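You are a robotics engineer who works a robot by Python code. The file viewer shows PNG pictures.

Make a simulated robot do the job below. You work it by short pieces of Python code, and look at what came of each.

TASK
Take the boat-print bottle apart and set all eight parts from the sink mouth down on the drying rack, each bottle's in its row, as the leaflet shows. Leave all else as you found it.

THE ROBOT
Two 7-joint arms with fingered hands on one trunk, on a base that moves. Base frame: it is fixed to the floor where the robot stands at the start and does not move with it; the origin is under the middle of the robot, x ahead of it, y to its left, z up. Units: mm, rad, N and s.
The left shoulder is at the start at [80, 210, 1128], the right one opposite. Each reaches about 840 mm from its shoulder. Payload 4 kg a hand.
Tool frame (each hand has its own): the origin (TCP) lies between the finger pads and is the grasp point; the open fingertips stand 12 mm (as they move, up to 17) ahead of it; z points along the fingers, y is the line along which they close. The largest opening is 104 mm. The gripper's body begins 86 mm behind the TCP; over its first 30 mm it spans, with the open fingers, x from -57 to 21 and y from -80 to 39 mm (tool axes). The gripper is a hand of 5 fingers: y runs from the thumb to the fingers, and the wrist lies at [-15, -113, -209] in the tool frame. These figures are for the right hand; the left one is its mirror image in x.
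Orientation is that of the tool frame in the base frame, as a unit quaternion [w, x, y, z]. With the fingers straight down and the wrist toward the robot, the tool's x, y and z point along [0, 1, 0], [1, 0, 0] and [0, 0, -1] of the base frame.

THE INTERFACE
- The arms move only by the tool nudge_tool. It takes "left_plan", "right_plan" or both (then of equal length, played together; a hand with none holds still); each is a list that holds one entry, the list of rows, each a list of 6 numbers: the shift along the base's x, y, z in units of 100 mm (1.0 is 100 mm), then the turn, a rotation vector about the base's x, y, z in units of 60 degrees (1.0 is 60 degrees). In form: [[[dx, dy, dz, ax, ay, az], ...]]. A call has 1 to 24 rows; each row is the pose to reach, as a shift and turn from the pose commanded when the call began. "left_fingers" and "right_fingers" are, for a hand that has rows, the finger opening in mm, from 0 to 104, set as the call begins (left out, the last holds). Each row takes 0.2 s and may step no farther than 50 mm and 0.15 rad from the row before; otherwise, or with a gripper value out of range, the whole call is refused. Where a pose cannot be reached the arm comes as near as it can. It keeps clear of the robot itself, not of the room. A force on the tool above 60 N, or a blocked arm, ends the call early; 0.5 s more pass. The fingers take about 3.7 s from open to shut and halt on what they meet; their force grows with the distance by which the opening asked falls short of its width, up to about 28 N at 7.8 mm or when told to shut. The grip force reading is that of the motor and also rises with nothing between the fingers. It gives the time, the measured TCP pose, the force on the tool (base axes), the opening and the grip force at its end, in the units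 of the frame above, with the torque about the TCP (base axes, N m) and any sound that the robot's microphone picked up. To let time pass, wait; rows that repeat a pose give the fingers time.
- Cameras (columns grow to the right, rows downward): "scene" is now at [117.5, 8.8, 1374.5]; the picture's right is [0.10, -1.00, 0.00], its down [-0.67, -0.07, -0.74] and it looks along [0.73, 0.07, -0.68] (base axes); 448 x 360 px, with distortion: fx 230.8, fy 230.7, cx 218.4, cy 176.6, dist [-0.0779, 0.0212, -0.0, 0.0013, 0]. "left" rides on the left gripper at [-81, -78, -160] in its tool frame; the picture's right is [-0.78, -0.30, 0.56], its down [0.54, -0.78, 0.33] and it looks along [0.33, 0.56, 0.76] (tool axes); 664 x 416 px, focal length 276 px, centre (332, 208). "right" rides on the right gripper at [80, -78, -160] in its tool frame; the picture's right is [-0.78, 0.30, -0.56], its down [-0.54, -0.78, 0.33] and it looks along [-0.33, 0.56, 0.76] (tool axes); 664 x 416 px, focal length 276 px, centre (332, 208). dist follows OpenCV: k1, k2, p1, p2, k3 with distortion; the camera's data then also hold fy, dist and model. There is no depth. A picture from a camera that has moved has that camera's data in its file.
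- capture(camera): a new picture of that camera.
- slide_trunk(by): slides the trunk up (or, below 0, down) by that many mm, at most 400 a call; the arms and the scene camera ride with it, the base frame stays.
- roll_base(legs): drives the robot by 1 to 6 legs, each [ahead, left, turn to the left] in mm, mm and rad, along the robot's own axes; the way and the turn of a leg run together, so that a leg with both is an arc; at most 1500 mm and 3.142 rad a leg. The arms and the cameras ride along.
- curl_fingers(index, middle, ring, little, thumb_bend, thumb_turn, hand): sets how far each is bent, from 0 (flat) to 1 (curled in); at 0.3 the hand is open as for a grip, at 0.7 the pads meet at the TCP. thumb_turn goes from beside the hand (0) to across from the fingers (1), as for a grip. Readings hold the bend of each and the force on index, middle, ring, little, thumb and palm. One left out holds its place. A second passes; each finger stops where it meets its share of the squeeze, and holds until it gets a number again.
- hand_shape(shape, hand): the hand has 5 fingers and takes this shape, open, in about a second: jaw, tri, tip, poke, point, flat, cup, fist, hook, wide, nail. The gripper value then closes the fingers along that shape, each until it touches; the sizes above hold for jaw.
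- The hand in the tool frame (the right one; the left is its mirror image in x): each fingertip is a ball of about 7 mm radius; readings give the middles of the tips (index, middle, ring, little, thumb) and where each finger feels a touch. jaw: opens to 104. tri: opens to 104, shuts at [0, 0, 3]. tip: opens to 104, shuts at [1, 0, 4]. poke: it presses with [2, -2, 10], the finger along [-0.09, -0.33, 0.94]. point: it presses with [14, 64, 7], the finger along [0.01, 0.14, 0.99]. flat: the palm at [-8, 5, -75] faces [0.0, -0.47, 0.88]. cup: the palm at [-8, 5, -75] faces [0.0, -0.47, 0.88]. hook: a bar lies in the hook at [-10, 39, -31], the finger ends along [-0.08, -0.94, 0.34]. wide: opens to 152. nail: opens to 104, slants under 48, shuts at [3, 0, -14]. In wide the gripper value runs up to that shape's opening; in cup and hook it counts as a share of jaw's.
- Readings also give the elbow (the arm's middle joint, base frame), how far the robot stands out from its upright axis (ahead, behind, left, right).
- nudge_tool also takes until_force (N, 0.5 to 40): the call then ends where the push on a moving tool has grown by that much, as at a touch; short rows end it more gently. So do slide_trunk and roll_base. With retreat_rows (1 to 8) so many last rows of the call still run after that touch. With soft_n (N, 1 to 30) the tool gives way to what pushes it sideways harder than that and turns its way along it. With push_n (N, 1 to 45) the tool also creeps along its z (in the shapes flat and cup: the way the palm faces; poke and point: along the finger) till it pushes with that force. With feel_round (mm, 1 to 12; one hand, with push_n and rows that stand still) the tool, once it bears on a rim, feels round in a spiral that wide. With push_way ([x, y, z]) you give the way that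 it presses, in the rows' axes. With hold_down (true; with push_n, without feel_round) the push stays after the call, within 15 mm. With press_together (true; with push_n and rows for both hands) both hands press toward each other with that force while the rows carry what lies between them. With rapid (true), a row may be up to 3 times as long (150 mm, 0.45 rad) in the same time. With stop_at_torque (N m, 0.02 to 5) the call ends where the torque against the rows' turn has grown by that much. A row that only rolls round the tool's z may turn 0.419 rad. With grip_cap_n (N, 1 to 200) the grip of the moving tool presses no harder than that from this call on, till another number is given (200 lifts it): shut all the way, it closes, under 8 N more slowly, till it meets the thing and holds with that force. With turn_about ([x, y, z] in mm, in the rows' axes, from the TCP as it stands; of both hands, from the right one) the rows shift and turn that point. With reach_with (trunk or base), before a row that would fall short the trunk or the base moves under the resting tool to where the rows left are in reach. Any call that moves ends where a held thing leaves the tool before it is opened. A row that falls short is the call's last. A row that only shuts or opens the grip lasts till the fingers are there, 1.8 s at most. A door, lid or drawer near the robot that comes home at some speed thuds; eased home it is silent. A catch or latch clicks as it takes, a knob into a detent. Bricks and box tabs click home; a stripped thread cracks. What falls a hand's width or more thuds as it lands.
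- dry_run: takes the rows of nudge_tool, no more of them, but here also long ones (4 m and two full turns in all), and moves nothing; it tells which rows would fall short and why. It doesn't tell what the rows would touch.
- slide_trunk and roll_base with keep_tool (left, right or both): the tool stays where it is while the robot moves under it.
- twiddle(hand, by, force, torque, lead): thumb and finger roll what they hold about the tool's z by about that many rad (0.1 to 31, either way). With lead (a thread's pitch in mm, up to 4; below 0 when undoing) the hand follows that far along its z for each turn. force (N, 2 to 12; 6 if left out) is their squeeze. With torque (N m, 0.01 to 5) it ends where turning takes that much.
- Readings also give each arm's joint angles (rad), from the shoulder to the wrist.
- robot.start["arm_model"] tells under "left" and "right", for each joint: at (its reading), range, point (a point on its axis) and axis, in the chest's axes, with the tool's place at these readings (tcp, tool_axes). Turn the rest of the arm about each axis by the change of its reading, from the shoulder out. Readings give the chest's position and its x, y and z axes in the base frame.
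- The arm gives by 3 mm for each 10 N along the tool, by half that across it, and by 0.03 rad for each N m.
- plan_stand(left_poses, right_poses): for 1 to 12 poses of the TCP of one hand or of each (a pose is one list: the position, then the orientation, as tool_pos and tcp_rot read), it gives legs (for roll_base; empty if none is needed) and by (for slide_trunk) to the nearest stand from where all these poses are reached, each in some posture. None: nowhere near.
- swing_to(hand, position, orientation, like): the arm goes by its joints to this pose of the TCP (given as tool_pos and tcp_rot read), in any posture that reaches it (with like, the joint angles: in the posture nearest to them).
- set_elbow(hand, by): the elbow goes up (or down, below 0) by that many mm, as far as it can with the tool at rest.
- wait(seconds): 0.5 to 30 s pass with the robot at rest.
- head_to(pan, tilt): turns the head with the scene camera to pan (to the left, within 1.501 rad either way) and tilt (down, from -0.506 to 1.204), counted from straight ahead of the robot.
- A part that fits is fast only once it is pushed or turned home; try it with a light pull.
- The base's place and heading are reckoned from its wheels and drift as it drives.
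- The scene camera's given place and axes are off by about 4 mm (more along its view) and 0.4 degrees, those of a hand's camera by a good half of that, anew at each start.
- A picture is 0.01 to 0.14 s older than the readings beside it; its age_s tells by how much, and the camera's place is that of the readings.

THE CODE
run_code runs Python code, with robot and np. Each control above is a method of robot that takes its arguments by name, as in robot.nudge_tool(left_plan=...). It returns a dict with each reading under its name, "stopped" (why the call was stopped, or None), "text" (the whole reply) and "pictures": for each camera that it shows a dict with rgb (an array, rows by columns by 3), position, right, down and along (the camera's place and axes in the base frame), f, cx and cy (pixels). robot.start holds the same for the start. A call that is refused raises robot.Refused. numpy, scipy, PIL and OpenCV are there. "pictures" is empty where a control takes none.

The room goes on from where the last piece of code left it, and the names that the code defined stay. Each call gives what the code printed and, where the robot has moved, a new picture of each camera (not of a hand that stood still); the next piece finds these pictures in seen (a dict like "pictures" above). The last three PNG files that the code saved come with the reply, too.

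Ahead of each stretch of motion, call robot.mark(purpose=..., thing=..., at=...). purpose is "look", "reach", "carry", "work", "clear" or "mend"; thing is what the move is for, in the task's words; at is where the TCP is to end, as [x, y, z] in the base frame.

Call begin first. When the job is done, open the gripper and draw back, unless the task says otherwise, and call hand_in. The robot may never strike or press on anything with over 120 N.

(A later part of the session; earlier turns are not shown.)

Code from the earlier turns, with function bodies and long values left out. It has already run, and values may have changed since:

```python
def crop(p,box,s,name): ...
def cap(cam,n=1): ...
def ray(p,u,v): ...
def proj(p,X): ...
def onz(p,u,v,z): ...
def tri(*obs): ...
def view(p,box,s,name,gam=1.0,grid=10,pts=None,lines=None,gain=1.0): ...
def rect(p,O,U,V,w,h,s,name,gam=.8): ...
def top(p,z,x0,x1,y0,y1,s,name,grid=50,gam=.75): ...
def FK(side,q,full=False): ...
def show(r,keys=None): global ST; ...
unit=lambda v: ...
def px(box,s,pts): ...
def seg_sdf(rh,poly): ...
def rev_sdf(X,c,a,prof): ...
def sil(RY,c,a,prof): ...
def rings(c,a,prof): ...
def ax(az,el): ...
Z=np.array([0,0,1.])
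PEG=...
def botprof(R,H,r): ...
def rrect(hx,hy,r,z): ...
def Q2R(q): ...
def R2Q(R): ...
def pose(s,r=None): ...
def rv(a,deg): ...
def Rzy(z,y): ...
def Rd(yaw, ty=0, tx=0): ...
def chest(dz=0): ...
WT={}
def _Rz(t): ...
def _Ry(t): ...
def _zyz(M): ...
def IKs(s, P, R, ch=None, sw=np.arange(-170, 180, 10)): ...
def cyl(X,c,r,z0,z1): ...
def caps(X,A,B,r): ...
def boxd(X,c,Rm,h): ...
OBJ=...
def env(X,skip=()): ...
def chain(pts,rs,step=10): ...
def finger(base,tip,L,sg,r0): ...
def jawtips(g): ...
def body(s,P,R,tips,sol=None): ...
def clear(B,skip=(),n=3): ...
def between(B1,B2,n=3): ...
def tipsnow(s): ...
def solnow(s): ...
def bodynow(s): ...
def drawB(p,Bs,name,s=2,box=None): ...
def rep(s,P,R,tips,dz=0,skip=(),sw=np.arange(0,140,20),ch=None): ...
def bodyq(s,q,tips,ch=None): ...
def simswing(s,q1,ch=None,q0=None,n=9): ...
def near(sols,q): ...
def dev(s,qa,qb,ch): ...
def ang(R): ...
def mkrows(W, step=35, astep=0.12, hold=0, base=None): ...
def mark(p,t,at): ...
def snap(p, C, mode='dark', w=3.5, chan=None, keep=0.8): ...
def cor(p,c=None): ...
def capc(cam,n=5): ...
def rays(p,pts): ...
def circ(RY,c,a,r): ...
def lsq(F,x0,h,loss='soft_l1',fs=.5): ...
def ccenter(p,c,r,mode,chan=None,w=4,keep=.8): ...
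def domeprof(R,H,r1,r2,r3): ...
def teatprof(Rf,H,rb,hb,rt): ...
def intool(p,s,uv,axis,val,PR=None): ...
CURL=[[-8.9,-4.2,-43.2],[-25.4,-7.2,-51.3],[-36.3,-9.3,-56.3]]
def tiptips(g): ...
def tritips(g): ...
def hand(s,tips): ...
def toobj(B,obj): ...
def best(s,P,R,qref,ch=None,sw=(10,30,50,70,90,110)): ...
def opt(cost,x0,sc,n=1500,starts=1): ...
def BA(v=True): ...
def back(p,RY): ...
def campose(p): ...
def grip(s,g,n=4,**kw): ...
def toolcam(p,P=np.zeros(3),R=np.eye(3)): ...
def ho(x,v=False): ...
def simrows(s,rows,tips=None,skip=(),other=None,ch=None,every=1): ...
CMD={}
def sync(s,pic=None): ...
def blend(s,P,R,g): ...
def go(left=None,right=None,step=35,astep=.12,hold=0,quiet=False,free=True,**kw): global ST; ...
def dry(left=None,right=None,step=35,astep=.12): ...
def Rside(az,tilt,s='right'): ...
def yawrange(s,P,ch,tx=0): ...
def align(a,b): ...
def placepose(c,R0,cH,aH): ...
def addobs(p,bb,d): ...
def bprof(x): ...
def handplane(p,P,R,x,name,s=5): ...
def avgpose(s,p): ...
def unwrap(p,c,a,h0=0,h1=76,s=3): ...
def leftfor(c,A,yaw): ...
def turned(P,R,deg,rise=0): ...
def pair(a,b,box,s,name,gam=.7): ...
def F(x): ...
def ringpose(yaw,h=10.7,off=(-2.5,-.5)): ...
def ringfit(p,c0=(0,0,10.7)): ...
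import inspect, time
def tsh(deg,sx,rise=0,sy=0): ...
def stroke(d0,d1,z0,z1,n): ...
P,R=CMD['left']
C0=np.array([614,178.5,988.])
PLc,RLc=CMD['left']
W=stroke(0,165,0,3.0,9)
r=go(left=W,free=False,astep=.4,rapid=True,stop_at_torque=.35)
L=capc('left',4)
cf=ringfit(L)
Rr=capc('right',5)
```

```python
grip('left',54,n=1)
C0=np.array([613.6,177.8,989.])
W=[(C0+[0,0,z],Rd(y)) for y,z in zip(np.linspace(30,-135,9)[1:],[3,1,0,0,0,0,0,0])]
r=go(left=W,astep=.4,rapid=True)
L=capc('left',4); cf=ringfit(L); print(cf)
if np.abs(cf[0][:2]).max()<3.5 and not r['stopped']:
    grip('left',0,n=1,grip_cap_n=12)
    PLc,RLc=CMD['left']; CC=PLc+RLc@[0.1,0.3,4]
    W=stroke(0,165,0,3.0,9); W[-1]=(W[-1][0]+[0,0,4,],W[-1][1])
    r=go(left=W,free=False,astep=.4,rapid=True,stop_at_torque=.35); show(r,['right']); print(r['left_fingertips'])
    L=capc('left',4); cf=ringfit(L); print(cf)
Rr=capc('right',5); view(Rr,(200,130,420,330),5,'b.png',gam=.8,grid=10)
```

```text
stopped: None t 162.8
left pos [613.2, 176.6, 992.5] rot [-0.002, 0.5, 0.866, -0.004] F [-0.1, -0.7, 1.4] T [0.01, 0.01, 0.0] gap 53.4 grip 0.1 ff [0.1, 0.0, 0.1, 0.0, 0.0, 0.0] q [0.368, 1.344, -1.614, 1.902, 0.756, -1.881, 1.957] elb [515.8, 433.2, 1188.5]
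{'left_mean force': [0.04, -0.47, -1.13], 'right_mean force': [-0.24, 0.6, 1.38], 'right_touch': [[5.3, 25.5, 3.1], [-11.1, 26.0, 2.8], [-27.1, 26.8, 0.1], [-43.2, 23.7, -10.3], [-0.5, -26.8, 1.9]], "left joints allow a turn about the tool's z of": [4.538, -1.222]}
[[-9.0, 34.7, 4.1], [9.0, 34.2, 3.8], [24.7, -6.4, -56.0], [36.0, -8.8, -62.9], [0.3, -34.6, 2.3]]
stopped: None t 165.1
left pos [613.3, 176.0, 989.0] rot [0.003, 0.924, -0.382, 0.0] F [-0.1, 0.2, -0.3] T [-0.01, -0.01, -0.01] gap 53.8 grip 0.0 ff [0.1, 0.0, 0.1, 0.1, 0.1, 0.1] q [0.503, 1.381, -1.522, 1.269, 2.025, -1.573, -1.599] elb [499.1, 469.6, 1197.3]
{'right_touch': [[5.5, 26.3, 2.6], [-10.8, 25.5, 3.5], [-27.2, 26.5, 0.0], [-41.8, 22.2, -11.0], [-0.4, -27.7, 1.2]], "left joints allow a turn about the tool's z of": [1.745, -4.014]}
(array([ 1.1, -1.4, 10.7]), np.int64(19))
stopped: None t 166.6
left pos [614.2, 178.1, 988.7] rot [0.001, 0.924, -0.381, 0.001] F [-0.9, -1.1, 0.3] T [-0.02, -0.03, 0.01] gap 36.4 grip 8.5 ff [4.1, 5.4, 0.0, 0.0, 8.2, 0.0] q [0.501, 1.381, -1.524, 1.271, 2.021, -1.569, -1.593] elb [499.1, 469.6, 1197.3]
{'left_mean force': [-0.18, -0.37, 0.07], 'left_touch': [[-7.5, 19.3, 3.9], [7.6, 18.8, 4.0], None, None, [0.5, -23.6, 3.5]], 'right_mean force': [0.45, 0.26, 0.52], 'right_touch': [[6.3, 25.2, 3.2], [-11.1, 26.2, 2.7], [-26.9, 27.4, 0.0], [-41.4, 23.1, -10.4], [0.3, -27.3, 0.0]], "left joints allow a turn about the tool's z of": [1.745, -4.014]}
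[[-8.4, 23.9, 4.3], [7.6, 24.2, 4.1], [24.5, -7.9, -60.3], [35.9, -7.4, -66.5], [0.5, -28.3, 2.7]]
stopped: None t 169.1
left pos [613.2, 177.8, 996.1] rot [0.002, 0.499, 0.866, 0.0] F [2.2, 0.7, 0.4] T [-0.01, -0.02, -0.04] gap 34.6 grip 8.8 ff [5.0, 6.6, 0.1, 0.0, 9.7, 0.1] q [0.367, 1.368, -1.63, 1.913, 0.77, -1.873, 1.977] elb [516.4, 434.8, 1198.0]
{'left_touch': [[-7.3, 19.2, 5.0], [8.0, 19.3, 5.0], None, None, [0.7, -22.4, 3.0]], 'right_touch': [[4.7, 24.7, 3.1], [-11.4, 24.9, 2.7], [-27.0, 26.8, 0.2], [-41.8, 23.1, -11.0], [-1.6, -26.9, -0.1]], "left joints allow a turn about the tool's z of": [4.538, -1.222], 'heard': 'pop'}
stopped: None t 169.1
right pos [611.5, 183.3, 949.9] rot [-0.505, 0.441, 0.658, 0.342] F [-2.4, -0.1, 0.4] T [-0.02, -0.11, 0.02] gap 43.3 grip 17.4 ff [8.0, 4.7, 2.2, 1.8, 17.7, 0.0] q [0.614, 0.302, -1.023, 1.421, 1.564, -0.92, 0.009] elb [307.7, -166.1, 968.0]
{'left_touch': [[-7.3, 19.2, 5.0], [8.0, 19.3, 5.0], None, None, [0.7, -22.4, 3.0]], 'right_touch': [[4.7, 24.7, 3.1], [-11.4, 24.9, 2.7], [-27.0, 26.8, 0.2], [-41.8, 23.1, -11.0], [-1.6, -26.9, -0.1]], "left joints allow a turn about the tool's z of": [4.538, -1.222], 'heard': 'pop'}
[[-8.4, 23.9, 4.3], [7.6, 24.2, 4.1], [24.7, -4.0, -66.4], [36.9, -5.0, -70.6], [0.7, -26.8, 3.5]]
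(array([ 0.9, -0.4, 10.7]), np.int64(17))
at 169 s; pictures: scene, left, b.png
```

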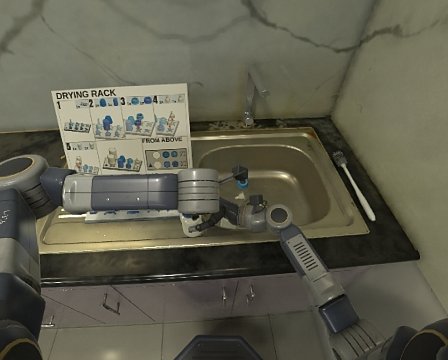

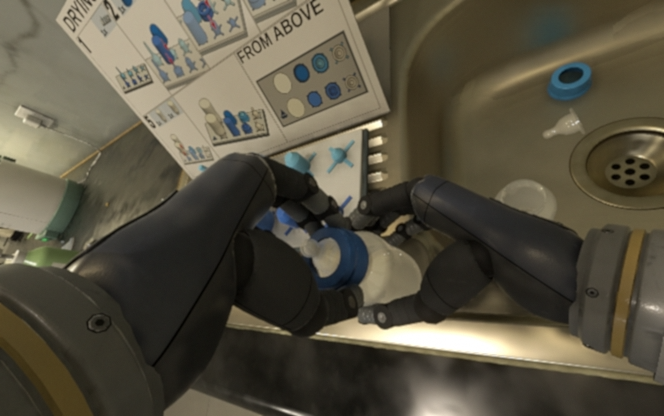

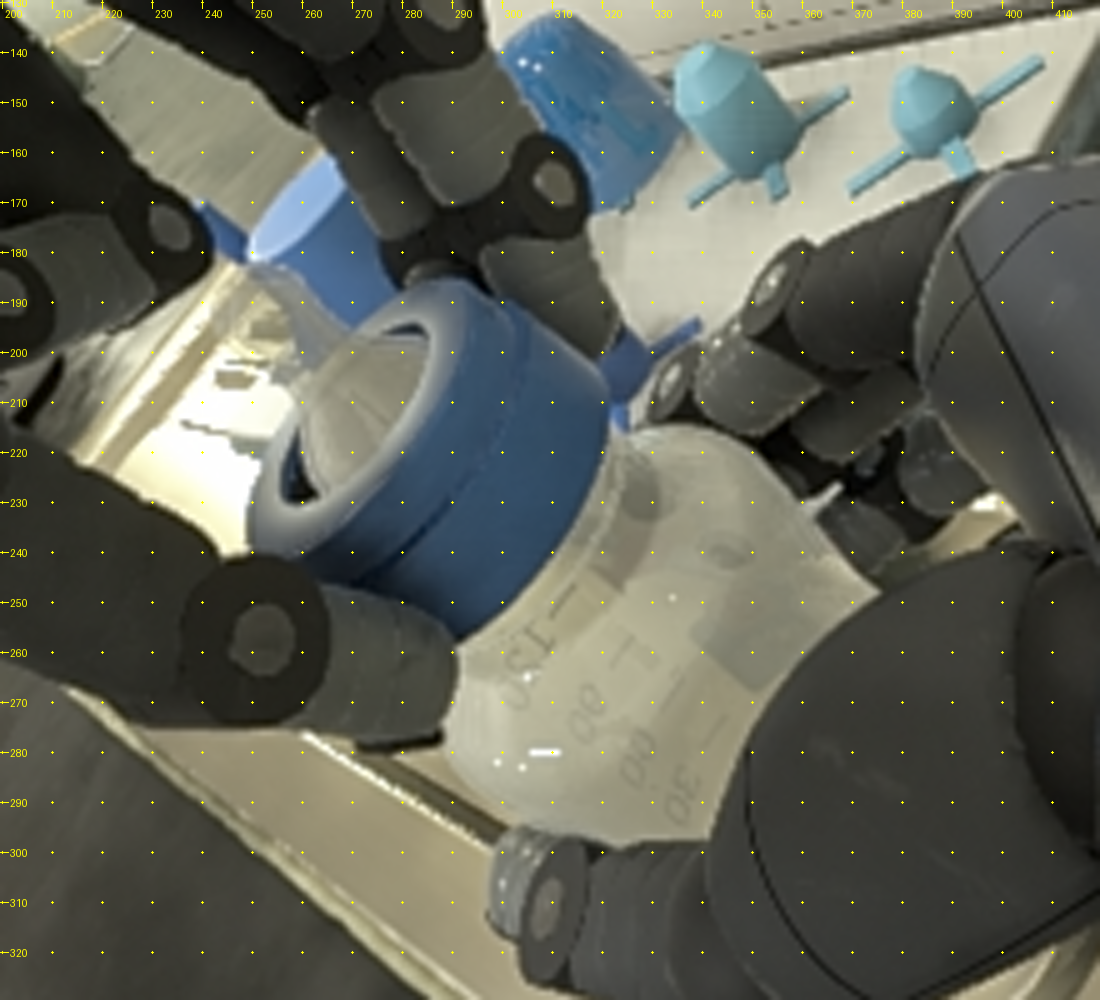

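```python
mark('carry','boat bottle ring',[*PEG['rF'],923])
P,R=CMD['left']; print(P)
r=go(left=[(P+[1.4,.2,1],R),(P+[1.4,.2,14],R)],step=[2,3.5],free=False,until_force=4); show(r,['right'])
L=capc('left',4); cf=ringfit(L); print(cf)
view(L,(260,170,460,340),5,'a.png',gam=.7,grid=0)
Rr=capc('right',5); view(Rr,(200,130,420,330),5,'b.png',gam=.8,grid=10)
```

```text
[613.152 176.728 996.   ]
stopped: None t 170.4
left pos [614.5, 177.5, 1009.0] rot [0.0, 0.501, 0.865, 0.0] F [-1.0, 0.7, 0.2] T [-0.01, 0.0, -0.02] gap 34.5 grip 8.2 ff [3.5, 5.0, 0.1, 0.0, 8.3, 0.1] q [0.353, 1.538, -1.689, 1.913, 0.93, -1.789, 2.054] elb [525.0, 429.9, 1250.1]
{'left_touch': [[-6.6, 18.0, 5.6], [7.9, 18.7, 4.7], None, None, [2.0, -22.1, 2.5]], 'right_touch': [[5.1, 24.6, 2.8], [-11.4, 25.5, 3.5], [-27.5, 27.0, 0.1], [-42.6, 22.1, -10.8], [-0.1, -26.6, -0.2]], "left joints allow a turn about the tool's z of": [4.538, -1.222], 'heard': 'snap'}
stopped: None t 170.4
right pos [612.1, 182.9, 950.1] rot [-0.505, 0.442, 0.657, 0.343] F [0.1, -0.7, 1.2] T [-0.02, -0.03, 0.0] gap 43.2 grip 17.9 ff [9.2, 5.4, 2.1, 1.3, 17.4, 0.1] q [0.614, 0.305, -1.023, 1.424, 1.562, -0.92, 0.014] elb [307.7, -166.1, 968.0]
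{'left_touch': [[-6.6, 18.0, 5.6], [7.9, 18.7, 4.7], None, None, [2.0, -22.1, 2.5]], 'right_touch': [[5.1, 24.6, 2.8], [-11.4, 25.5, 3.5], [-27.5, 27.0, 0.1], [-42.6, 22.1, -10.8], [-0.1, -26.6, -0.2]], "left joints allow a turn about the tool's z of": [4.538, -1.222], 'heard': 'snap'}
(array([ 1.4, -0.9, 10.7]), np.int64(17))
at 170 s; pictures: scene, left, a.png, b.png
```

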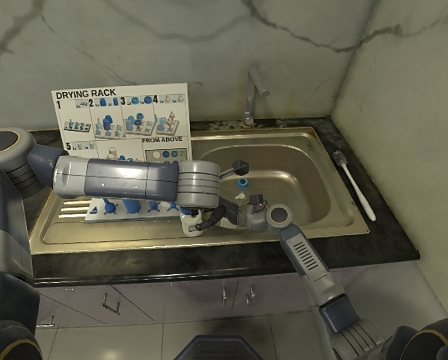

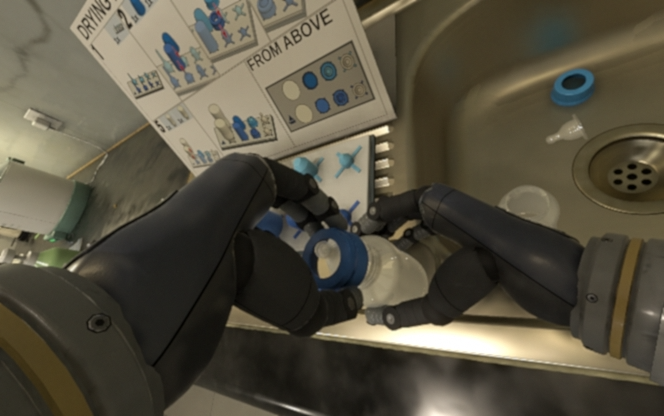

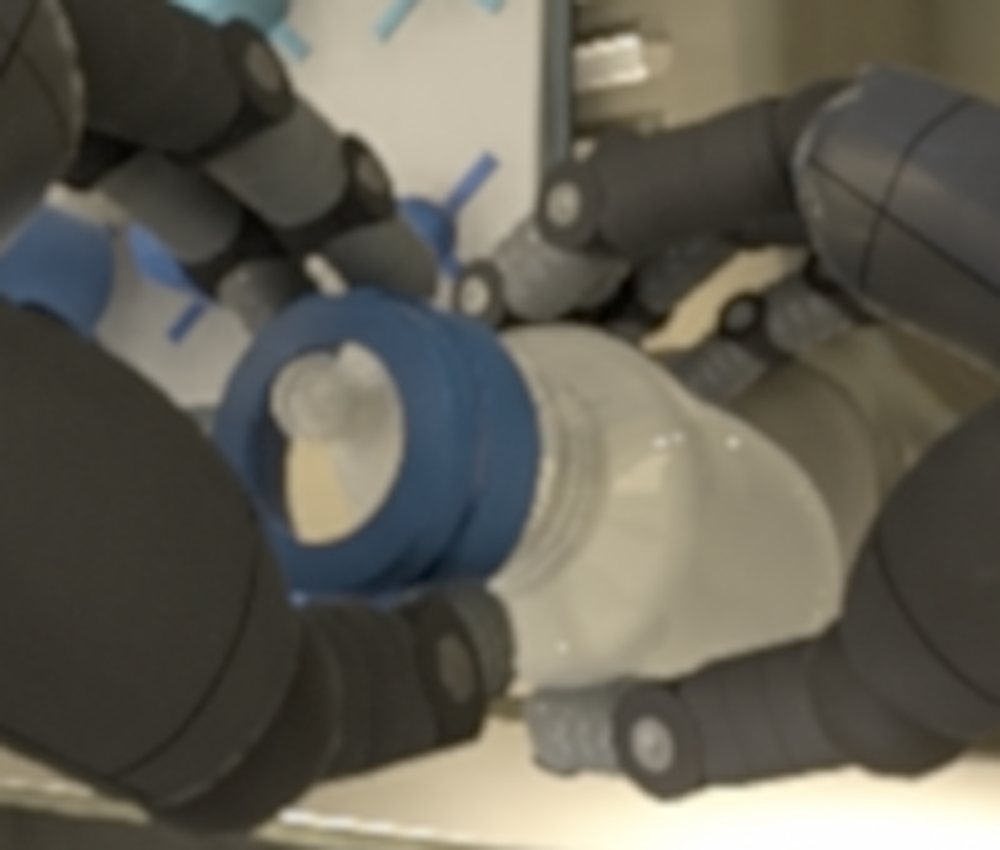

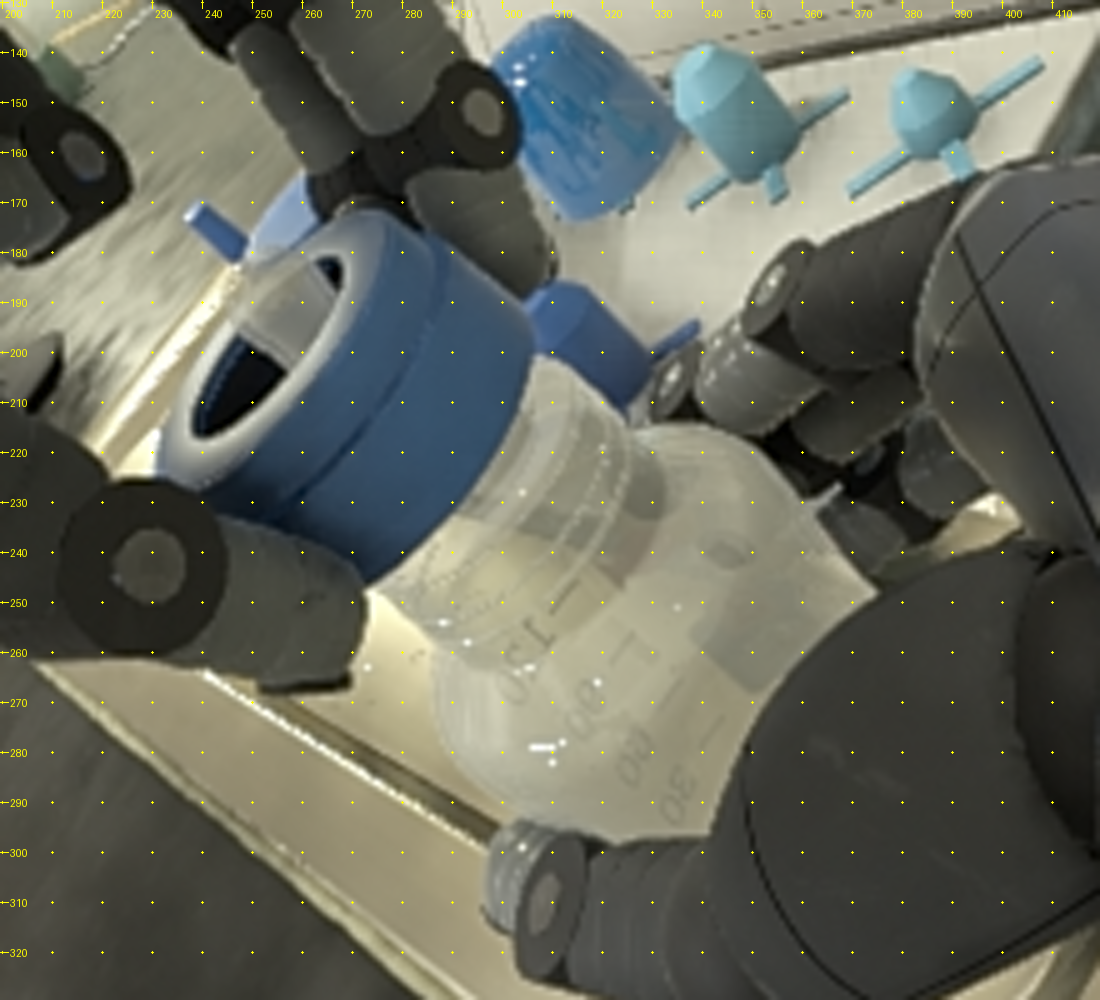

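```python
OBJ['bbottle']=([613.5,178],30,893,975); OBJ['bteat']=([613.5,178],19,975,1030)
for k in ('rF','rB'):
    print(k)
    for yw in range(-180,61,15):
        P=np.r_[PEG[k],922]; R=Rd(yw); sl=[o for o in IKs('left',P,R,None,np.arange(0,130,10)) if o['q'][5]<0 and o['mg']>.1]
        print(yw,clear(body('left',P,R,tritips(54)),('p'+k,'rack','counter'),3),[o['sw'] for o in sl][::max(1,len(sl)-1)])
```

```text
rF
-180 [(12.4, 'thb', 'prB'), (23.8, 'idx', 'pcF'), (36.0, 'thb', 'pcB')] [np.int64(100), np.int64(120)]
-165 [(14.4, 'thb', 'prB'), (25.2, 'thb', 'pcB'), (26.5, 'thb', 'pcF')] [np.int64(90), np.int64(120)]
-150 [(17.8, 'thb', 'pcB'), (18.3, 'thb', 'pcF'), (21.6, 'thb', 'prB')] [np.int64(80), np.int64(120)]
-135 [(8.9, 'thb', 'pcF'), (16.0, 'thb', 'pcB'), (31.3, 'thb', 'prB')] [np.int64(60), np.int64(120)]
-120 [(-1.3, 'thb', 'pcF'), (20.3, 'thb', 'pcB'), (30.7, 'lit', 'prB')] [np.int64(40), np.int64(120)]
-105 [(-11.7, 'thb', 'pcF'), (27.2, 'lit', 'prB'), (29.3, 'thb', 'pcB')] [np.int64(30), np.int64(120)]
-90 [(-18.9, 'thb', 'pcF'), (24.0, 'lit', 'prB'), (37.0, 'lit', 'pcB')] [np.int64(10), np.int64(120)]
-75 [(-14.3, 'thb', 'pcF'), (18.0, 'lit', 'prB'), (31.2, 'lit', 'pcB')] [np.int64(0), np.int64(120)]
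-60 [(-3.0, 'thb', 'pcF'), (16.2, 'lit', 'prB'), (28.8, 'lit', 'pcB')] [np.int64(0), np.int64(120)]
-45 [(8.1, 'thb', 'pcF'), (19.7, 'lit', 'prB'), (24.4, 'lit', 'pcB')] [np.int64(0), np.int64(120)]
-30 [(0.1, 'lit', 'pcF'), (17.3, 'mid', 'prB'), (18.9, 'lit', 'pcB')] [np.int64(0), np.int64(120)]
-15 [(-5.1, 'lit', 'pcF'), (8.7, 'mid', 'prB'), (19.0, 'lit', 'pcB')] [np.int64(0), np.int64(120)]
0 [(-6.5, 'lit', 'pcF'), (7.3, 'mid', 'prB'), (24.6, 'lit', 'pcB')] [np.int64(0), np.int64(120)]
15 [(-13.9, 'lit', 'pcF'), (8.6, 'idx', 'prB'), (16.7, 'mid', 'pcB')] [np.int64(0), np.int64(120)]
30 [(-16.3, 'lit', 'pcF'), (9.4, 'mid', 'pcB'), (11.9, 'idx', 'prB')] [np.int64(0), np.int64(120)]
45 [(-10.5, 'lit', 'pcF'), (10.4, 'mid', 'pcB'), (21.1, 'idx', 'prB')] [np.int64(0), np.int64(120)]
60 [(-5.3, 'mid', 'pcF'), (11.6, 'idx', 'pcB'), (27.3, 'flange', 'bteat')] [np.int64(0), np.int64(120)]
rB
-180 [(0.6, 'wrist', 'leaflet'), (7.3, 'mid', 'prF'), (21.4, 'idx', 'pcF')] []
-165 [(-1.4, 'wrist', 'leaflet'), (8.6, 'idx', 'prF'), (33.3, 'thb', 'pcB')] []
-150 [(3.3, 'wrist', 'leaflet'), (11.9, 'idx', 'prF'), (23.9, 'thb', 'pcB')] []
-135 [(12.7, 'thb', 'pcB'), (14.6, 'wrist', 'leaflet'), (21.1, 'idx', 'prF')] []
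-120 [(0.7, 'thb', 'pcB'), (29.0, 'thb', 'leaflet'), (32.8, 'idx', 'prF')] [np.int64(0), np.int64(120)]
-105 [(-10.4, 'thb', 'pcB'), (34.5, 'lit', 'leaflet'), (44.2, 'idx', 'prF')] [np.int64(0), np.int64(120)]
-90 [(-14.5, 'thb', 'pcB'), (28.6, 'lit', 'leaflet'), (42.2, 'thb', 'pcF')] [np.int64(0), np.int64(120)]
-75 [(-12.5, 'thb', 'pcB'), (25.0, 'lit', 'leaflet'), (32.4, 'thb', 'pcF')] [np.int64(0), np.int64(120)]
-60 [(-3.1, 'thb', 'pcB'), (22.4, 'thb', 'pcF'), (24.1, 'lit', 'leaflet')] [np.int64(0), np.int64(120)]
-45 [(8.1, 'lit', 'pcB'), (16.5, 'thb', 'pcF'), (22.3, 'mid', 'leaflet')] [np.int64(0), np.int64(120)]
-30 [(0.1, 'lit', 'pcB'), (16.6, 'thb', 'pcF'), (18.6, 'mid', 'leaflet')] [np.int64(0), np.int64(120)]
-15 [(-4.3, 'lit', 'pcB'), (15.9, 'mid', 'leaflet'), (16.6, 'thb', 'prF')] [np.int64(0), np.int64(120)]
0 [(-7.1, 'lit', 'pcB'), (12.4, 'thb', 'prF'), (15.1, 'mid', 'leaflet')] [np.int64(0), np.int64(120)]
15 [(-11.7, 'lit', 'pcB'), (14.4, 'thb', 'prF'), (16.7, 'idx', 'leaflet')] [np.int64(0), np.int64(120)]
30 [(-11.7, 'lit', 'pcB'), (17.3, 'idx', 'leaflet'), (21.6, 'thb', 'prF')] [np.int64(0), np.int64(120)]
45 [(-9.5, 'lit', 'pcB'), (19.9, 'idx', 'leaflet'), (28.7, 'lit', 'pcF')] [np.int64(0), np.int64(120)]
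60 [(-5.1, 'mid', 'pcB'), (19.8, 'lit', 'pcF'), (24.3, 'idx', 'leaflet')] [np.int64(0), np.int64(120)]
at 170 s; pictures: none, as the robot has not moved
```

```python
OBJ['pring']=([904,.5],22,739,761)
res=[]
for yw in range(-30,121,15):
  for ty in (-45,-35,-25,-15,0,15,25,35,45):
    for tx in (-12,0,12):
        R=Rd(yw,ty,tx); P=np.array([904,.5,749.5])-R@[0,0,3.5]
        ch_=clear(body('right',P,R,tritips(56)),('pring','floor'),1)[0]
        if ch_[0]<2: continue
        for dz in (0,-60,-120,-180):
            bs=None
            for o in IKs('right',P,R,chest(dz),np.arange(0,130,15)):
                if o['mg']<.15 or o['d']>592: continue
                B=body('right',P,R,tritips(56),o); c=clear({k:B[k] for k in('fore','upper')},(),1)[0]
                if bs is None or min(c[0],30)+o['mg']*10>bs[0]: bs=(min(c[0],30)+o['mg']*10,c,o)
            if bs and bs[1][0]>5: res.append((ch_,yw,ty,tx,dz,bs[1],bs[2]['sw'],round(bs[2]['d']),bs[2]['q'].round(2))); break
res.sort(key=lambda a:-a[0][0])
for a in res[:45]: print(a)
```

```text
((20.5, 'idx', 'pteat'), 90, -35, 0, -120, (36.4, 'fore', 'counter'), np.int64(90), 581, array([ 0.22,  1.22, -1.64,  0.39,  2.37, -0.71, -2.12]))
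((20.3, 'mid', 'counter'), 75, -35, -12, -120, (38.4, 'fore', 'counter'), np.int64(120), 571, array([ 0.26,  1.3 , -2.17,  0.51,  0.16,  0.53,  0.74]))
((19.3, 'idx', 'pteat'), 90, -35, -12, -180, (25.3, 'fore', 'counter'), np.int64(120), 587, array([ 0.22,  1.37, -2.13,  0.31,  0.03,  0.94,  0.77]))
((17.4, 'lit', 'counter'), 90, -35, 12, -60, (31.3, 'fore', 'counter'), np.int64(0), 590, array([-0.08,  1.01, -0.  ,  0.26,  0.61, -0.72, -1.98]))
((16.9, 'mid', 'counter'), 75, -45, 0, -60, (31.2, 'fore', 'counter'), np.int64(105), 568, array([ 0.22,  1.14, -1.97,  0.54, -0.14,  0.14,  0.68]))
((15.9, 'mid', 'counter'), 75, -35, 0, -60, (36.5, 'fore', 'counter'), np.int64(75), 582, array([ 0.15,  1.06, -1.41,  0.37,  1.97, -0.45, -1.83]))
((15.2, 'idx', 'pteat'), 75, -45, -12, -60, (22.1, 'fore', 'counter'), np.int64(120), 584, array([ 0.19,  1.12, -2.18,  0.35,  0.53,  0.52,  0.22]))
((14.0, 'idx', 'pteat'), 90, -45, 12, -60, (34.3, 'fore', 'counter'), np.int64(90), 571, array([ 0.2 ,  1.1 , -1.7 ,  0.5 ,  2.06, -0.28, -1.92]))
((12.7, 'thb', 'pteat'), 60, -45, -12, -60, (18.3, 'fore', 'counter'), np.int64(120), 564, array([ 0.2 ,  1.16, -2.22,  0.58, -1.63, -0.22,  2.55]))
((12.7, 'mid', 'counter'), 60, -35, -12, -60, (30.6, 'fore', 'counter'), np.int64(105), 573, array([ 0.22,  1.13, -1.95,  0.49,  0.05,  0.22,  0.75]))
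((12.1, 'idx', 'pteat'), 105, -35, 12, -120, (30.1, 'fore', 'counter'), np.int64(60), 586, array([ 0.13,  1.17, -1.1 ,  0.32,  1.66, -0.87, -2.12]))
((11.8, 'lit', 'counter'), 75, -25, -12, -120, (31.2, 'fore', 'counter'), np.int64(90), 592, array([ 0.17,  1.21, -1.61,  0.22,  2.55, -0.81, -2.03]))
((11.6, 'lit', 'counter'), 75, -35, 12, -60, (32.2, 'fore', 'counter'), np.int64(45), 581, array([ 0.02,  1.  , -0.86,  0.38,  0.9 , -0.55, -1.27]))
((11.2, 'mid', 'counter'), 60, -25, -12, -60, (31.0, 'fore', 'counter'), np.int64(75), 588, array([ 0.15,  1.06, -1.39,  0.29,  2.27, -0.49, -1.86]))
((11.0, 'lit', 'counter'), 90, -25, 0, -180, (34.9, 'fore', 'counter'), np.int64(90), 592, array([ 0.13,  1.36, -1.6 ,  0.23,  2.28, -0.99, -1.91]))
((10.8, 'idx', 'pteat'), 90, -45, 0, -60, (34.6, 'fore', 'counter'), np.int64(105), 588, array([ 0.17,  1.11, -1.91,  0.29, -0.11,  0.56,  0.47]))
((9.7, 'idx', 'pteat'), 90, -45, -12, -120, (19.6, 'fore', 'counter'), np.int64(120), 590, array([ 0.21,  1.21, -2.14,  0.26,  0.23,  0.85,  0.4 ]))
((9.3, 'cam', 'pbottle'), 75, -45, 12, -60, (32.9, 'fore', 'counter'), np.int64(90), 566, array([ 0.15,  1.09, -1.72,  0.56,  0.89, -0.26, -0.55]))
((8.4, 'lit', 'counter'), 90, -25, 12, -180, (32.5, 'fore', 'counter'), np.int64(75), 582, array([ 0.11,  1.34, -1.35,  0.38,  1.67, -0.94, -1.56]))
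((7.7, 'lit', 'counter'), 75, -25, 0, -120, (38.4, 'fore', 'counter'), np.int64(75), 582, array([ 0.16,  1.2 , -1.38,  0.37,  1.86, -0.72, -1.58]))
((6.0, 'lit', 'counter'), 60, -25, 0, -60, (30.5, 'fore', 'counter'), np.int64(15), 588, array([-0.05,  1.  , -0.28,  0.29,  0.73, -0.61, -1.37]))
((4.0, 'cam', 'pbottle'), 60, -35, 0, -60, (32.1, 'fore', 'counter'), np.int64(75), 571, array([ 0.15,  1.05, -1.45,  0.51,  1.19, -0.31, -0.86]))
((4.0, 'lit', 'counter'), 60, -15, -12, -120, (36.4, 'fore', 'counter'), np.int64(90), 584, array([ 0.2 ,  1.22, -1.63,  0.34,  2.39, -0.66, -1.57]))
((4.0, 'idx', 'pteat'), 105, -45, 12, -60, (32.8, 'fore', 'counter'), np.int64(75), 590, array([ 0.14,  1.06, -1.38,  0.26,  2.23, -0.63, -2.54]))
((3.2, 'idx', 'pteat'), 105, -45, 0, -180, (29.5, 'fore', 'counter'), np.int64(120), 574, array([ 0.28,  1.41, -2.14,  0.47, -0.01,  0.82,  0.53]))
((3.1, 'lit', 'counter'), 75, -25, 12, -120, (31.9, 'fore', 'counter'), np.int64(45), 585, array([ 0.01,  1.16, -0.83,  0.34,  1.01, -0.83, -1.28]))
at 170 s; pictures: none, as the robot has not moved
```

```python
OB0=dict(OBJ); OBJ['prF']=(list(PEG['rF']),22,909,940)
for ty in (-28,-35):
  for yw in range(15,181,10):
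    R=Rd(yw,ty,0); P=np.r_[PEG['rB'],922.5]-R@[0,0,3.5]
    ch_=clear(body('right',P,R,tritips(54)),('prB','rack','counter'),2); o_=[]
    for dz in (0,-100):
        bs=None
        for o in IKs('right',P,R,chest(dz),np.arange(0,130,15)):
            if o['mg']<.15 or o['d']>592: continue
            B=body('right',P,R,tritips(56),o); c=clear({k:B[k] for k in('fore','upper')},(),1)[0]
            if bs is None or min(c[0],30)+o['mg']*10>bs[0]: bs=(min(c[0],30)+o['mg']*10,c,o)
        o_.append(None if bs is None else (bs[1],int(bs[2]['sw']),round(bs[2]['d']),bs[2]['q'].round(1).tolist()))
    print(ty,yw,ch_,o_[1], 'hi' if o_[0] else '')
OBJ.update(OB0)
```

```text
-28 15 [(0.8, 'thb', 'prF'), (4.5, 'idx', 'pcB')] None 
-28 25 [(-1.3, 'idx', 'pcB'), (0.6, 'thb', 'prF')] ((43.7, 'fore', 'bteat'), 0, 573, [-0.9, 1.3, 0.0, 0.5, -0.7, -1.3, 0.3]) hi
-28 35 [(-6.6, 'idx', 'pcB'), (2.7, 'thb', 'prF')] ((32.0, 'fore', 'bteat'), 0, 552, [-0.9, 1.2, 0.0, 0.7, -0.6, -1.3, 0.1]) hi
-28 45 [(-11.2, 'idx', 'pcB'), (6.3, 'thb', 'prF')] ((40.6, 'fore', 'bteat'), 90, 534, [-0.4, 1.5, -1.6, 0.8, 0.8, -1.1, 0.5]) hi
-28 55 [(-17.2, 'idx', 'pcB'), (12.2, 'thb', 'prF')] ((39.1, 'fore', 'bteat'), 90, 520, [-0.3, 1.5, -1.6, 0.9, 0.9, -1.0, 0.3]) hi
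-28 65 [(-21.2, 'idx', 'pcB'), (16.4, 'idx', 'pcF')] ((28.8, 'fore', 'bteat'), 75, 511, [-0.3, 1.4, -1.4, 1.0, 0.8, -1.0, 0.1]) hi
-28 75 [(-21.2, 'idx', 'pcB'), (12.7, 'idx', 'pcF')] ((29.8, 'fore', 'bteat'), 75, 507, [-0.2, 1.4, -1.4, 1.0, 0.9, -0.9, -0.2]) hi
-28 85 [(-17.6, 'mid', 'pcB'), (11.7, 'idx', 'pcF')] ((33.0, 'fore', 'bteat'), 75, 509, [-0.2, 1.4, -1.4, 1.0, 1.1, -0.9, -0.5]) hi
-28 95 [(-16.8, 'mid', 'pcB'), (-11.7, 'cam', 'bteat')] ((32.7, 'fore', 'bteat'), 60, 516, [-0.2, 1.3, -1.1, 0.9, 1.1, -0.9, -0.8]) hi
-28 105 [(-17.7, 'cam', 'bteat'), (-10.9, 'mid', 'pcB')] ((33.9, 'fore', 'bteat'), 45, 528, [-0.2, 1.2, -0.9, 0.9, 1.1, -1.1, -1.2]) hi
-28 115 [(-6.4, 'cam', 'bteat'), (-4.2, 'mid', 'pcB')] ((34.6, 'fore', 'bteat'), 30, 544, [-0.3, 1.2, -0.6, 0.7, 1.1, -1.2, -1.5]) hi
-28 125 [(0.8, 'mid', 'pcB'), (7.3, 'idx', 'pcF')] ((33.8, 'fore', 'bteat'), 15, 564, [-0.4, 1.2, -0.3, 0.6, 0.9, -1.4, -1.8]) hi
-28 135 [(3.7, 'idx', 'prF'), (5.3, 'mid', 'pcB')] ((38.1, 'fore', 'bteat'), 0, 587, [-0.5, 1.4, 0.0, 0.3, 0.8, -1.5, -2.1]) 
-28 145 [(-1.9, 'idx', 'prF'), (10.6, 'mid', 'pcB')] None 
-28 155 [(-5.7, 'idx', 'prF'), (13.1, 'lit', 'pcB')] None 
-28 165 [(-5.7, 'idx', 'prF'), (14.7, 'lit', 'pcB')] None 
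-28 175 [(-1.7, 'idx', 'prF'), (6.5, 'wrist', 'leaflet')] None 
-35 15 [(-1.9, 'idx', 'pcB'), (0.4, 'thb', 'prF')] None 
-35 25 [(-7.0, 'idx', 'pcB'), (-0.8, 'thb', 'prF')] ((56.0, 'fore', 'bteat'), 0, 584, [-0.9, 1.3, 0.0, 0.3, -0.8, -1.3, 0.4]) 
-35 35 [(-11.1, 'idx', 'pcB'), (-0.4, 'thb', 'prF')] ((43.8, 'fore', 'bteat'), 0, 559, [-0.9, 1.2, -0.0, 0.6, -0.7, -1.3, 0.1]) hi
-35 45 [(-15.2, 'idx', 'pcB'), (2.7, 'thb', 'prF')] ((32.4, 'fore', 'bteat'), 0, 536, [-0.9, 1.1, 0.0, 0.8, -0.6, -1.2, -0.1]) hi
-35 55 [(-20.1, 'idx', 'pcB'), (7.8, 'thb', 'prF')] ((31.3, 'fore', 'bteat'), 90, 518, [-0.4, 1.5, -1.6, 0.9, 0.7, -1.1, 0.4]) hi
-35 65 [(-24.4, 'idx', 'pcB'), (5.8, 'palm', 'pcF')] ((35.0, 'fore', 'bteat'), 105, 504, [-0.3, 1.6, -1.8, 1.0, 0.9, -0.9, 0.3]) hi
-35 75 [(-20.7, 'idx', 'pcB'), (4.3, 'palm', 'pcF')] ((29.5, 'fore', 'bteat'), 105, 495, [-0.2, 1.6, -1.8, 1.1, 1.0, -0.7, 0.1]) hi
-35 85 [(-18.5, 'mid', 'pcB'), (5.4, 'idx', 'pcF')] ((25.9, 'fore', 'bteat'), 90, 493, [-0.1, 1.5, -1.6, 1.1, 1.1, -0.7, -0.2]) hi
-35 95 [(-15.3, 'mid', 'pcB'), (-7.3, 'cam', 'bteat')] ((27.4, 'fore', 'bteat'), 90, 497, [-0.1, 1.5, -1.6, 1.1, 1.3, -0.6, -0.6]) hi
-35 105 [(-37.6, 'cam', 'bteat'), (-8.5, 'mid', 'pcB')] ((29.2, 'fore', 'bteat'), 60, 507, [-0.1, 1.2, -1.1, 1.0, 1.2, -0.9, -1.1]) hi
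-35 115 [(-13.2, 'cam', 'bteat'), (-2.8, 'mid', 'pcB')] ((36.7, 'fore', 'bteat'), 45, 522, [-0.2, 1.2, -0.9, 0.9, 1.2, -1.0, -1.4]) hi
-35 125 [(1.2, 'mid', 'pcB'), (7.1, 'idx', 'pcF')] ((40.9, 'fore', 'bteat'), 30, 542, [-0.3, 1.2, -0.6, 0.8, 1.2, -1.2, -1.7]) hi
-35 135 [(-0.5, 'idx', 'prF'), (5.8, 'mid', 'pcB')] ((30.3, 'fore', 'bteat'), 0, 566, [-0.5, 1.2, 0.0, 0.6, 0.8, -1.4, -2.1]) hi
-35 145 [(-4.4, 'idx', 'prF'), (11.2, 'mid', 'pcB')] ((45.2, 'fore', 'bteat'), 0, 591, [-0.5, 1.4, 0.0, 0.2, 0.8, -1.5, -2.3]) 
-35 155 [(-7.9, 'idx', 'prF'), (17.1, 'mid', 'pcB')] None 
-35 165 [(-6.7, 'idx', 'prF'), (19.4, 'thb', 'leaflet')] None 
-35 175 [(-1.2, 'idx', 'prF'), (4.7, 'wrist', 'leaflet')] None
at 170 s; pictures: none, as the robot has not moved
```

```python
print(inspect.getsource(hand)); print(CURL)
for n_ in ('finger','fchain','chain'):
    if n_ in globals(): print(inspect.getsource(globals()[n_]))
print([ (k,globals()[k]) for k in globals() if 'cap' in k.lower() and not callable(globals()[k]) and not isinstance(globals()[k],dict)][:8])
view(Rr,(280,115,420,195),8,'b.png',gam=.9,grid=10,lines=rings(np.r_[PEG['cB'],912],Z,[(22.5,0),(20,20),(16,38),(10,45)])+rings(np.r_[PEG['rB'],912],Z,[(10,0),(10,20),(4,26)]))
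```

```text
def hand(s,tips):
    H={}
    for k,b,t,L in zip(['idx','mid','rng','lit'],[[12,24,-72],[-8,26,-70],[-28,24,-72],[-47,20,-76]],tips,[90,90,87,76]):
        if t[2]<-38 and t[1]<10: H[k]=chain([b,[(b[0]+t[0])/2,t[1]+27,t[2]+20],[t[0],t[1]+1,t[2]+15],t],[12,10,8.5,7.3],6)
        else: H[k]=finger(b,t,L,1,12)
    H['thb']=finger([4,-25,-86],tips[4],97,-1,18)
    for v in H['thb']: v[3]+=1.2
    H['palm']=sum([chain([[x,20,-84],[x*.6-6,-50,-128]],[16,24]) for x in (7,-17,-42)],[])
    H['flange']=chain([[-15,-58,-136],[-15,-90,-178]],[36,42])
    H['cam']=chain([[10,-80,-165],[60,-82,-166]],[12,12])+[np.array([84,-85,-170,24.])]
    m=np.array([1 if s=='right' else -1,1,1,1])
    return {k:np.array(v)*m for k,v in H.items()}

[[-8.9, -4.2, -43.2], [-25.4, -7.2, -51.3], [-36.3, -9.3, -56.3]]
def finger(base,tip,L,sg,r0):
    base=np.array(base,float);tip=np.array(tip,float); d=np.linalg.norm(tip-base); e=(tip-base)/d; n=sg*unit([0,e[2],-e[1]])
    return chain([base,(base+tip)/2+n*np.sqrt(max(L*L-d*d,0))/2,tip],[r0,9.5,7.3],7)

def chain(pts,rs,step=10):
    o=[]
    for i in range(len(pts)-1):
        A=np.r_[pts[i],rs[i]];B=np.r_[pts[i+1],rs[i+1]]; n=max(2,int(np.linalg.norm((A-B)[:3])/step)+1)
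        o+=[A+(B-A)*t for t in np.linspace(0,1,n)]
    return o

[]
at 170 s; pictures: b.png
```

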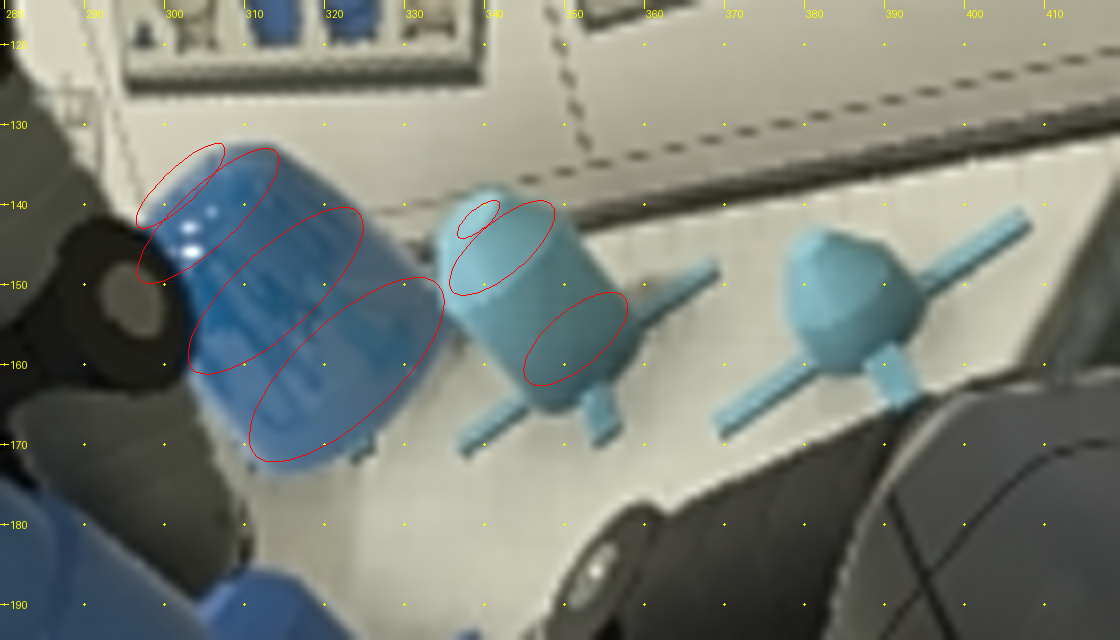

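```python
OBJ['pcB']=([744.6,365.6],22.7,909,925); OBJ['pcB2']=([744.6,365.6],20.7,925,940); OBJ['pcB3']=([744.6,365.6],18,940,955)
OBJ['prB']=([749.5,303.5],11.5,909,935); OBJ['prF']=([674.9,297.6],11.5,909,935)
OB0=dict(OBJ)
for nm,tp in (('tri',tritips),('tip',tiptips)):
  for ty in (-10,-15,-20,-25,-30):
    for tx in (-8,0):
        pk=[]
        for yw in range(20,101,10):
            R=Rd(yw,ty,tx); P=np.array([904,.5,750])-R@[0,0,3.5]
            c=clear(body('right',P,R,tp(54)),('pring','floor'),1)[0]
            dmin=np.linalg.norm((P+R@WT['right']-[250.4,-110.4,1256-190]))
            if dmin<594: pk.append((c,yw,round(dmin)))
        out=[]
        for withF in (1,0):
            OBJ['prF']=(list(PEG['rF']),22,909,932) if withF else OB0['prF']; pl=[]
            for yw in range(0,151,5):
                R=Rd(yw,ty,tx); P=np.r_[PEG['rB'],923]-R@[0,0,3.5]
                dmin=np.linalg.norm((P+R@WT['right']-[250.4,-110.4,1256-100]))
                if dmin<590: pl.append((clear(body('right',P,R,tp(50)),('prB','rack','counter'),1)[0],yw,round(dmin)))
            out.append((max([p for p in pl if p[1]<80]),max([p for p in pl if p[1]>=80])))
        print(nm,ty,tx,'pick',max(pk) if pk else None,'\n    F',out[0],'\n    noF',out[1])
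OBJ.update(OB0)
```

```text
tri -10 -8 pick ((-1.1, 'mid', 'counter'), 50, 561) 
    F (((10.2, 'thb', 'prF'), 35, 511), ((-5.9, 'idx', 'pcB3'), 85, 544)) 
    noF (((15.5, 'thb', 'prF'), 30, 515), ((-5.9, 'idx', 'pcB3'), 85, 544))
tri -10 0 pick ((-5.6, 'lit', 'counter'), 60, 587) 
    F (((13.2, 'idx', 'pcB2'), 35, 538), ((-9.8, 'idx', 'pcB3'), 90, 564)) 
    noF (((17.7, 'thb', 'prF'), 25, 547), ((-9.8, 'idx', 'pcB3'), 90, 564))
tri -15 -8 pick ((2.2, 'lit', 'counter'), 60, 565) 
    F (((8.9, 'thb', 'prF'), 35, 514), ((-2.7, 'mid', 'pcB3'), 110, 581)) 
    noF (((13.2, 'idx', 'pcB3'), 30, 519), ((-2.7, 'mid', 'pcB3'), 110, 581))
tri -15 0 pick ((-1.4, 'lit', 'counter'), 70, 587) 
    F (((10.2, 'thb', 'prF'), 30, 547), ((-3.6, 'mid', 'pcB3'), 115, 589)) 
    noF (((16.5, 'thb', 'prF'), 25, 554), ((-3.6, 'mid', 'pcB3'), 115, 589))
tri -20 -8 pick ((6.3, 'lit', 'counter'), 80, 592) 
    F (((5.9, 'idx', 'pcB3'), 35, 517), ((3.1, 'mid', 'pcB2'), 120, 589)) 
    noF (((11.1, 'thb', 'pcF'), 5, 577), ((3.1, 'mid', 'pcB2'), 120, 589))
tri -20 0 pick ((4.1, 'lit', 'counter'), 80, 587) 
    F (((9.2, 'idx', 'pcB3'), 30, 552), ((-0.1, 'mid', 'pcB2'), 120, 581)) 
    noF (((15.1, 'thb', 'prF'), 10, 589), ((-0.1, 'mid', 'pcB2'), 120, 581))
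tri -25 -8 pick ((11.0, 'lit', 'counter'), 80, 577) 
    F (((4.1, 'thb', 'prF'), 30, 530), ((5.2, 'mid', 'pcB'), 125, 587)) 
    noF (((8.5, 'thb', 'prF'), 15, 564), ((5.2, 'mid', 'pcB'), 125, 587))
tri -25 0 pick ((11.1, 'lit', 'counter'), 90, 589) 
    F (((6.9, 'thb', 'prF'), 25, 568), ((4.2, 'mid', 'pcB'), 130, 585)) 
    noF (((13.8, 'thb', 'pcF'), 15, 590), ((4.2, 'mid', 'pcB'), 130, 585))
tri -30 -8 pick ((17.4, 'lit', 'counter'), 90, 587) 
    F (((1.6, 'thb', 'prF'), 25, 548), ((7.7, 'mid', 'pcB'), 130, 585)) 
    noF (((4.1, 'thb', 'pcF'), 20, 561), ((7.7, 'mid', 'pcB'), 130, 585))
tri -30 0 pick ((15.9, 'lit', 'counter'), 90, 574) 
    F (((5.5, 'thb', 'prF'), 20, 588), ((6.7, 'mid', 'pcB'), 135, 580)) 
    noF (((6.8, 'idx', 'pcB3'), 20, 588), ((6.7, 'mid', 'pcB'), 135, 580))
tip -10 -8 pick ((3.8, 'lit', 'counter'), 40, 547) 
    F (((12.8, 'thb', 'prF'), 40, 508), ((1.6, 'idx', 'pcB2'), 105, 586)) 
    noF (((16.7, 'idx', 'pcB3'), 35, 511), ((1.6, 'idx', 'pcB2'), 105, 586))
tip -10 0 pick ((-2.7, 'palm', 'counter'), 40, 565) 
    F (((13.0, 'thb', 'prF'), 35, 538), ((-2.0, 'idx', 'pcB2'), 105, 589)) 
    noF (((19.2, 'thb', 'prF'), 30, 542), ((-2.0, 'idx', 'pcB2'), 105, 589))
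tip -15 -8 pick ((6.4, 'lit', 'counter'), 40, 538) 
    F (((9.5, 'idx', 'pcB3'), 40, 509), ((4.0, 'idx', 'pcB'), 110, 581)) 
    noF (((13.5, 'thb', 'prF'), 30, 519), ((4.0, 'idx', 'pcB'), 110, 581))
tip -15 0 pick ((0.5, 'idx', 'counter'), 40, 555) 
    F (((11.9, 'thb', 'prF'), 35, 541), ((4.4, 'idx', 'pcB'), 115, 589)) 
    noF (((16.3, 'thb', 'prF'), 25, 554), ((4.4, 'idx', 'pcB'), 115, 589))
tip -20 -8 pick ((7.2, 'lit', 'counter'), 50, 539) 
    F (((7.3, 'thb', 'prF'), 35, 517), ((8.0, 'idx', 'pcB'), 120, 589)) 
    noF (((11.8, 'idx', 'pcB3'), 30, 525), ((8.0, 'idx', 'pcB'), 120, 589))
tip -20 0 pick ((4.1, 'lit', 'counter'), 80, 587) 
    F (((8.9, 'thb', 'prF'), 30, 552), ((6.6, 'idx', 'pcB'), 120, 581)) 
    noF (((15.1, 'thb', 'prF'), 10, 589), ((6.6, 'idx', 'pcB'), 120, 581))
tip -25 -8 pick ((11.0, 'lit', 'counter'), 80, 577) 
    F (((4.9, 'idx', 'pcB3'), 35, 521), ((10.6, 'idx', 'pcB'), 125, 587)) 
    noF (((8.7, 'thb', 'prF'), 25, 541), ((10.6, 'idx', 'pcB'), 125, 587))
tip -25 0 pick ((11.1, 'lit', 'counter'), 90, 589) 
    F (((7.1, 'idx', 'pcB3'), 30, 558), ((10.9, 'idx', 'pcF'), 130, 585)) 
    noF (((13.7, 'thb', 'pcF'), 15, 590), ((10.9, 'idx', 'pcF'), 130, 585))
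tip -30 -8 pick ((17.4, 'lit', 'counter'), 90, 587) 
    F (((2.7, 'thb', 'prF'), 30, 536), ((13.4, 'idx', 'pcB'), 130, 585)) 
    noF (((5.4, 'idx', 'pcB3'), 25, 548), ((13.4, 'idx', 'pcB'), 130, 585))
tip -30 0 pick ((15.9, 'lit', 'counter'), 90, 574) 
    F (((5.4, 'thb', 'prF'), 20, 588), ((12.8, 'idx', 'prF'), 135, 580)) 
    noF (((8.2, 'idx', 'pcB3'), 20, 588), ((13.7, 'idx', 'pcF'), 135, 580))
at 170 s; pictures: none, as the robot has not moved
```

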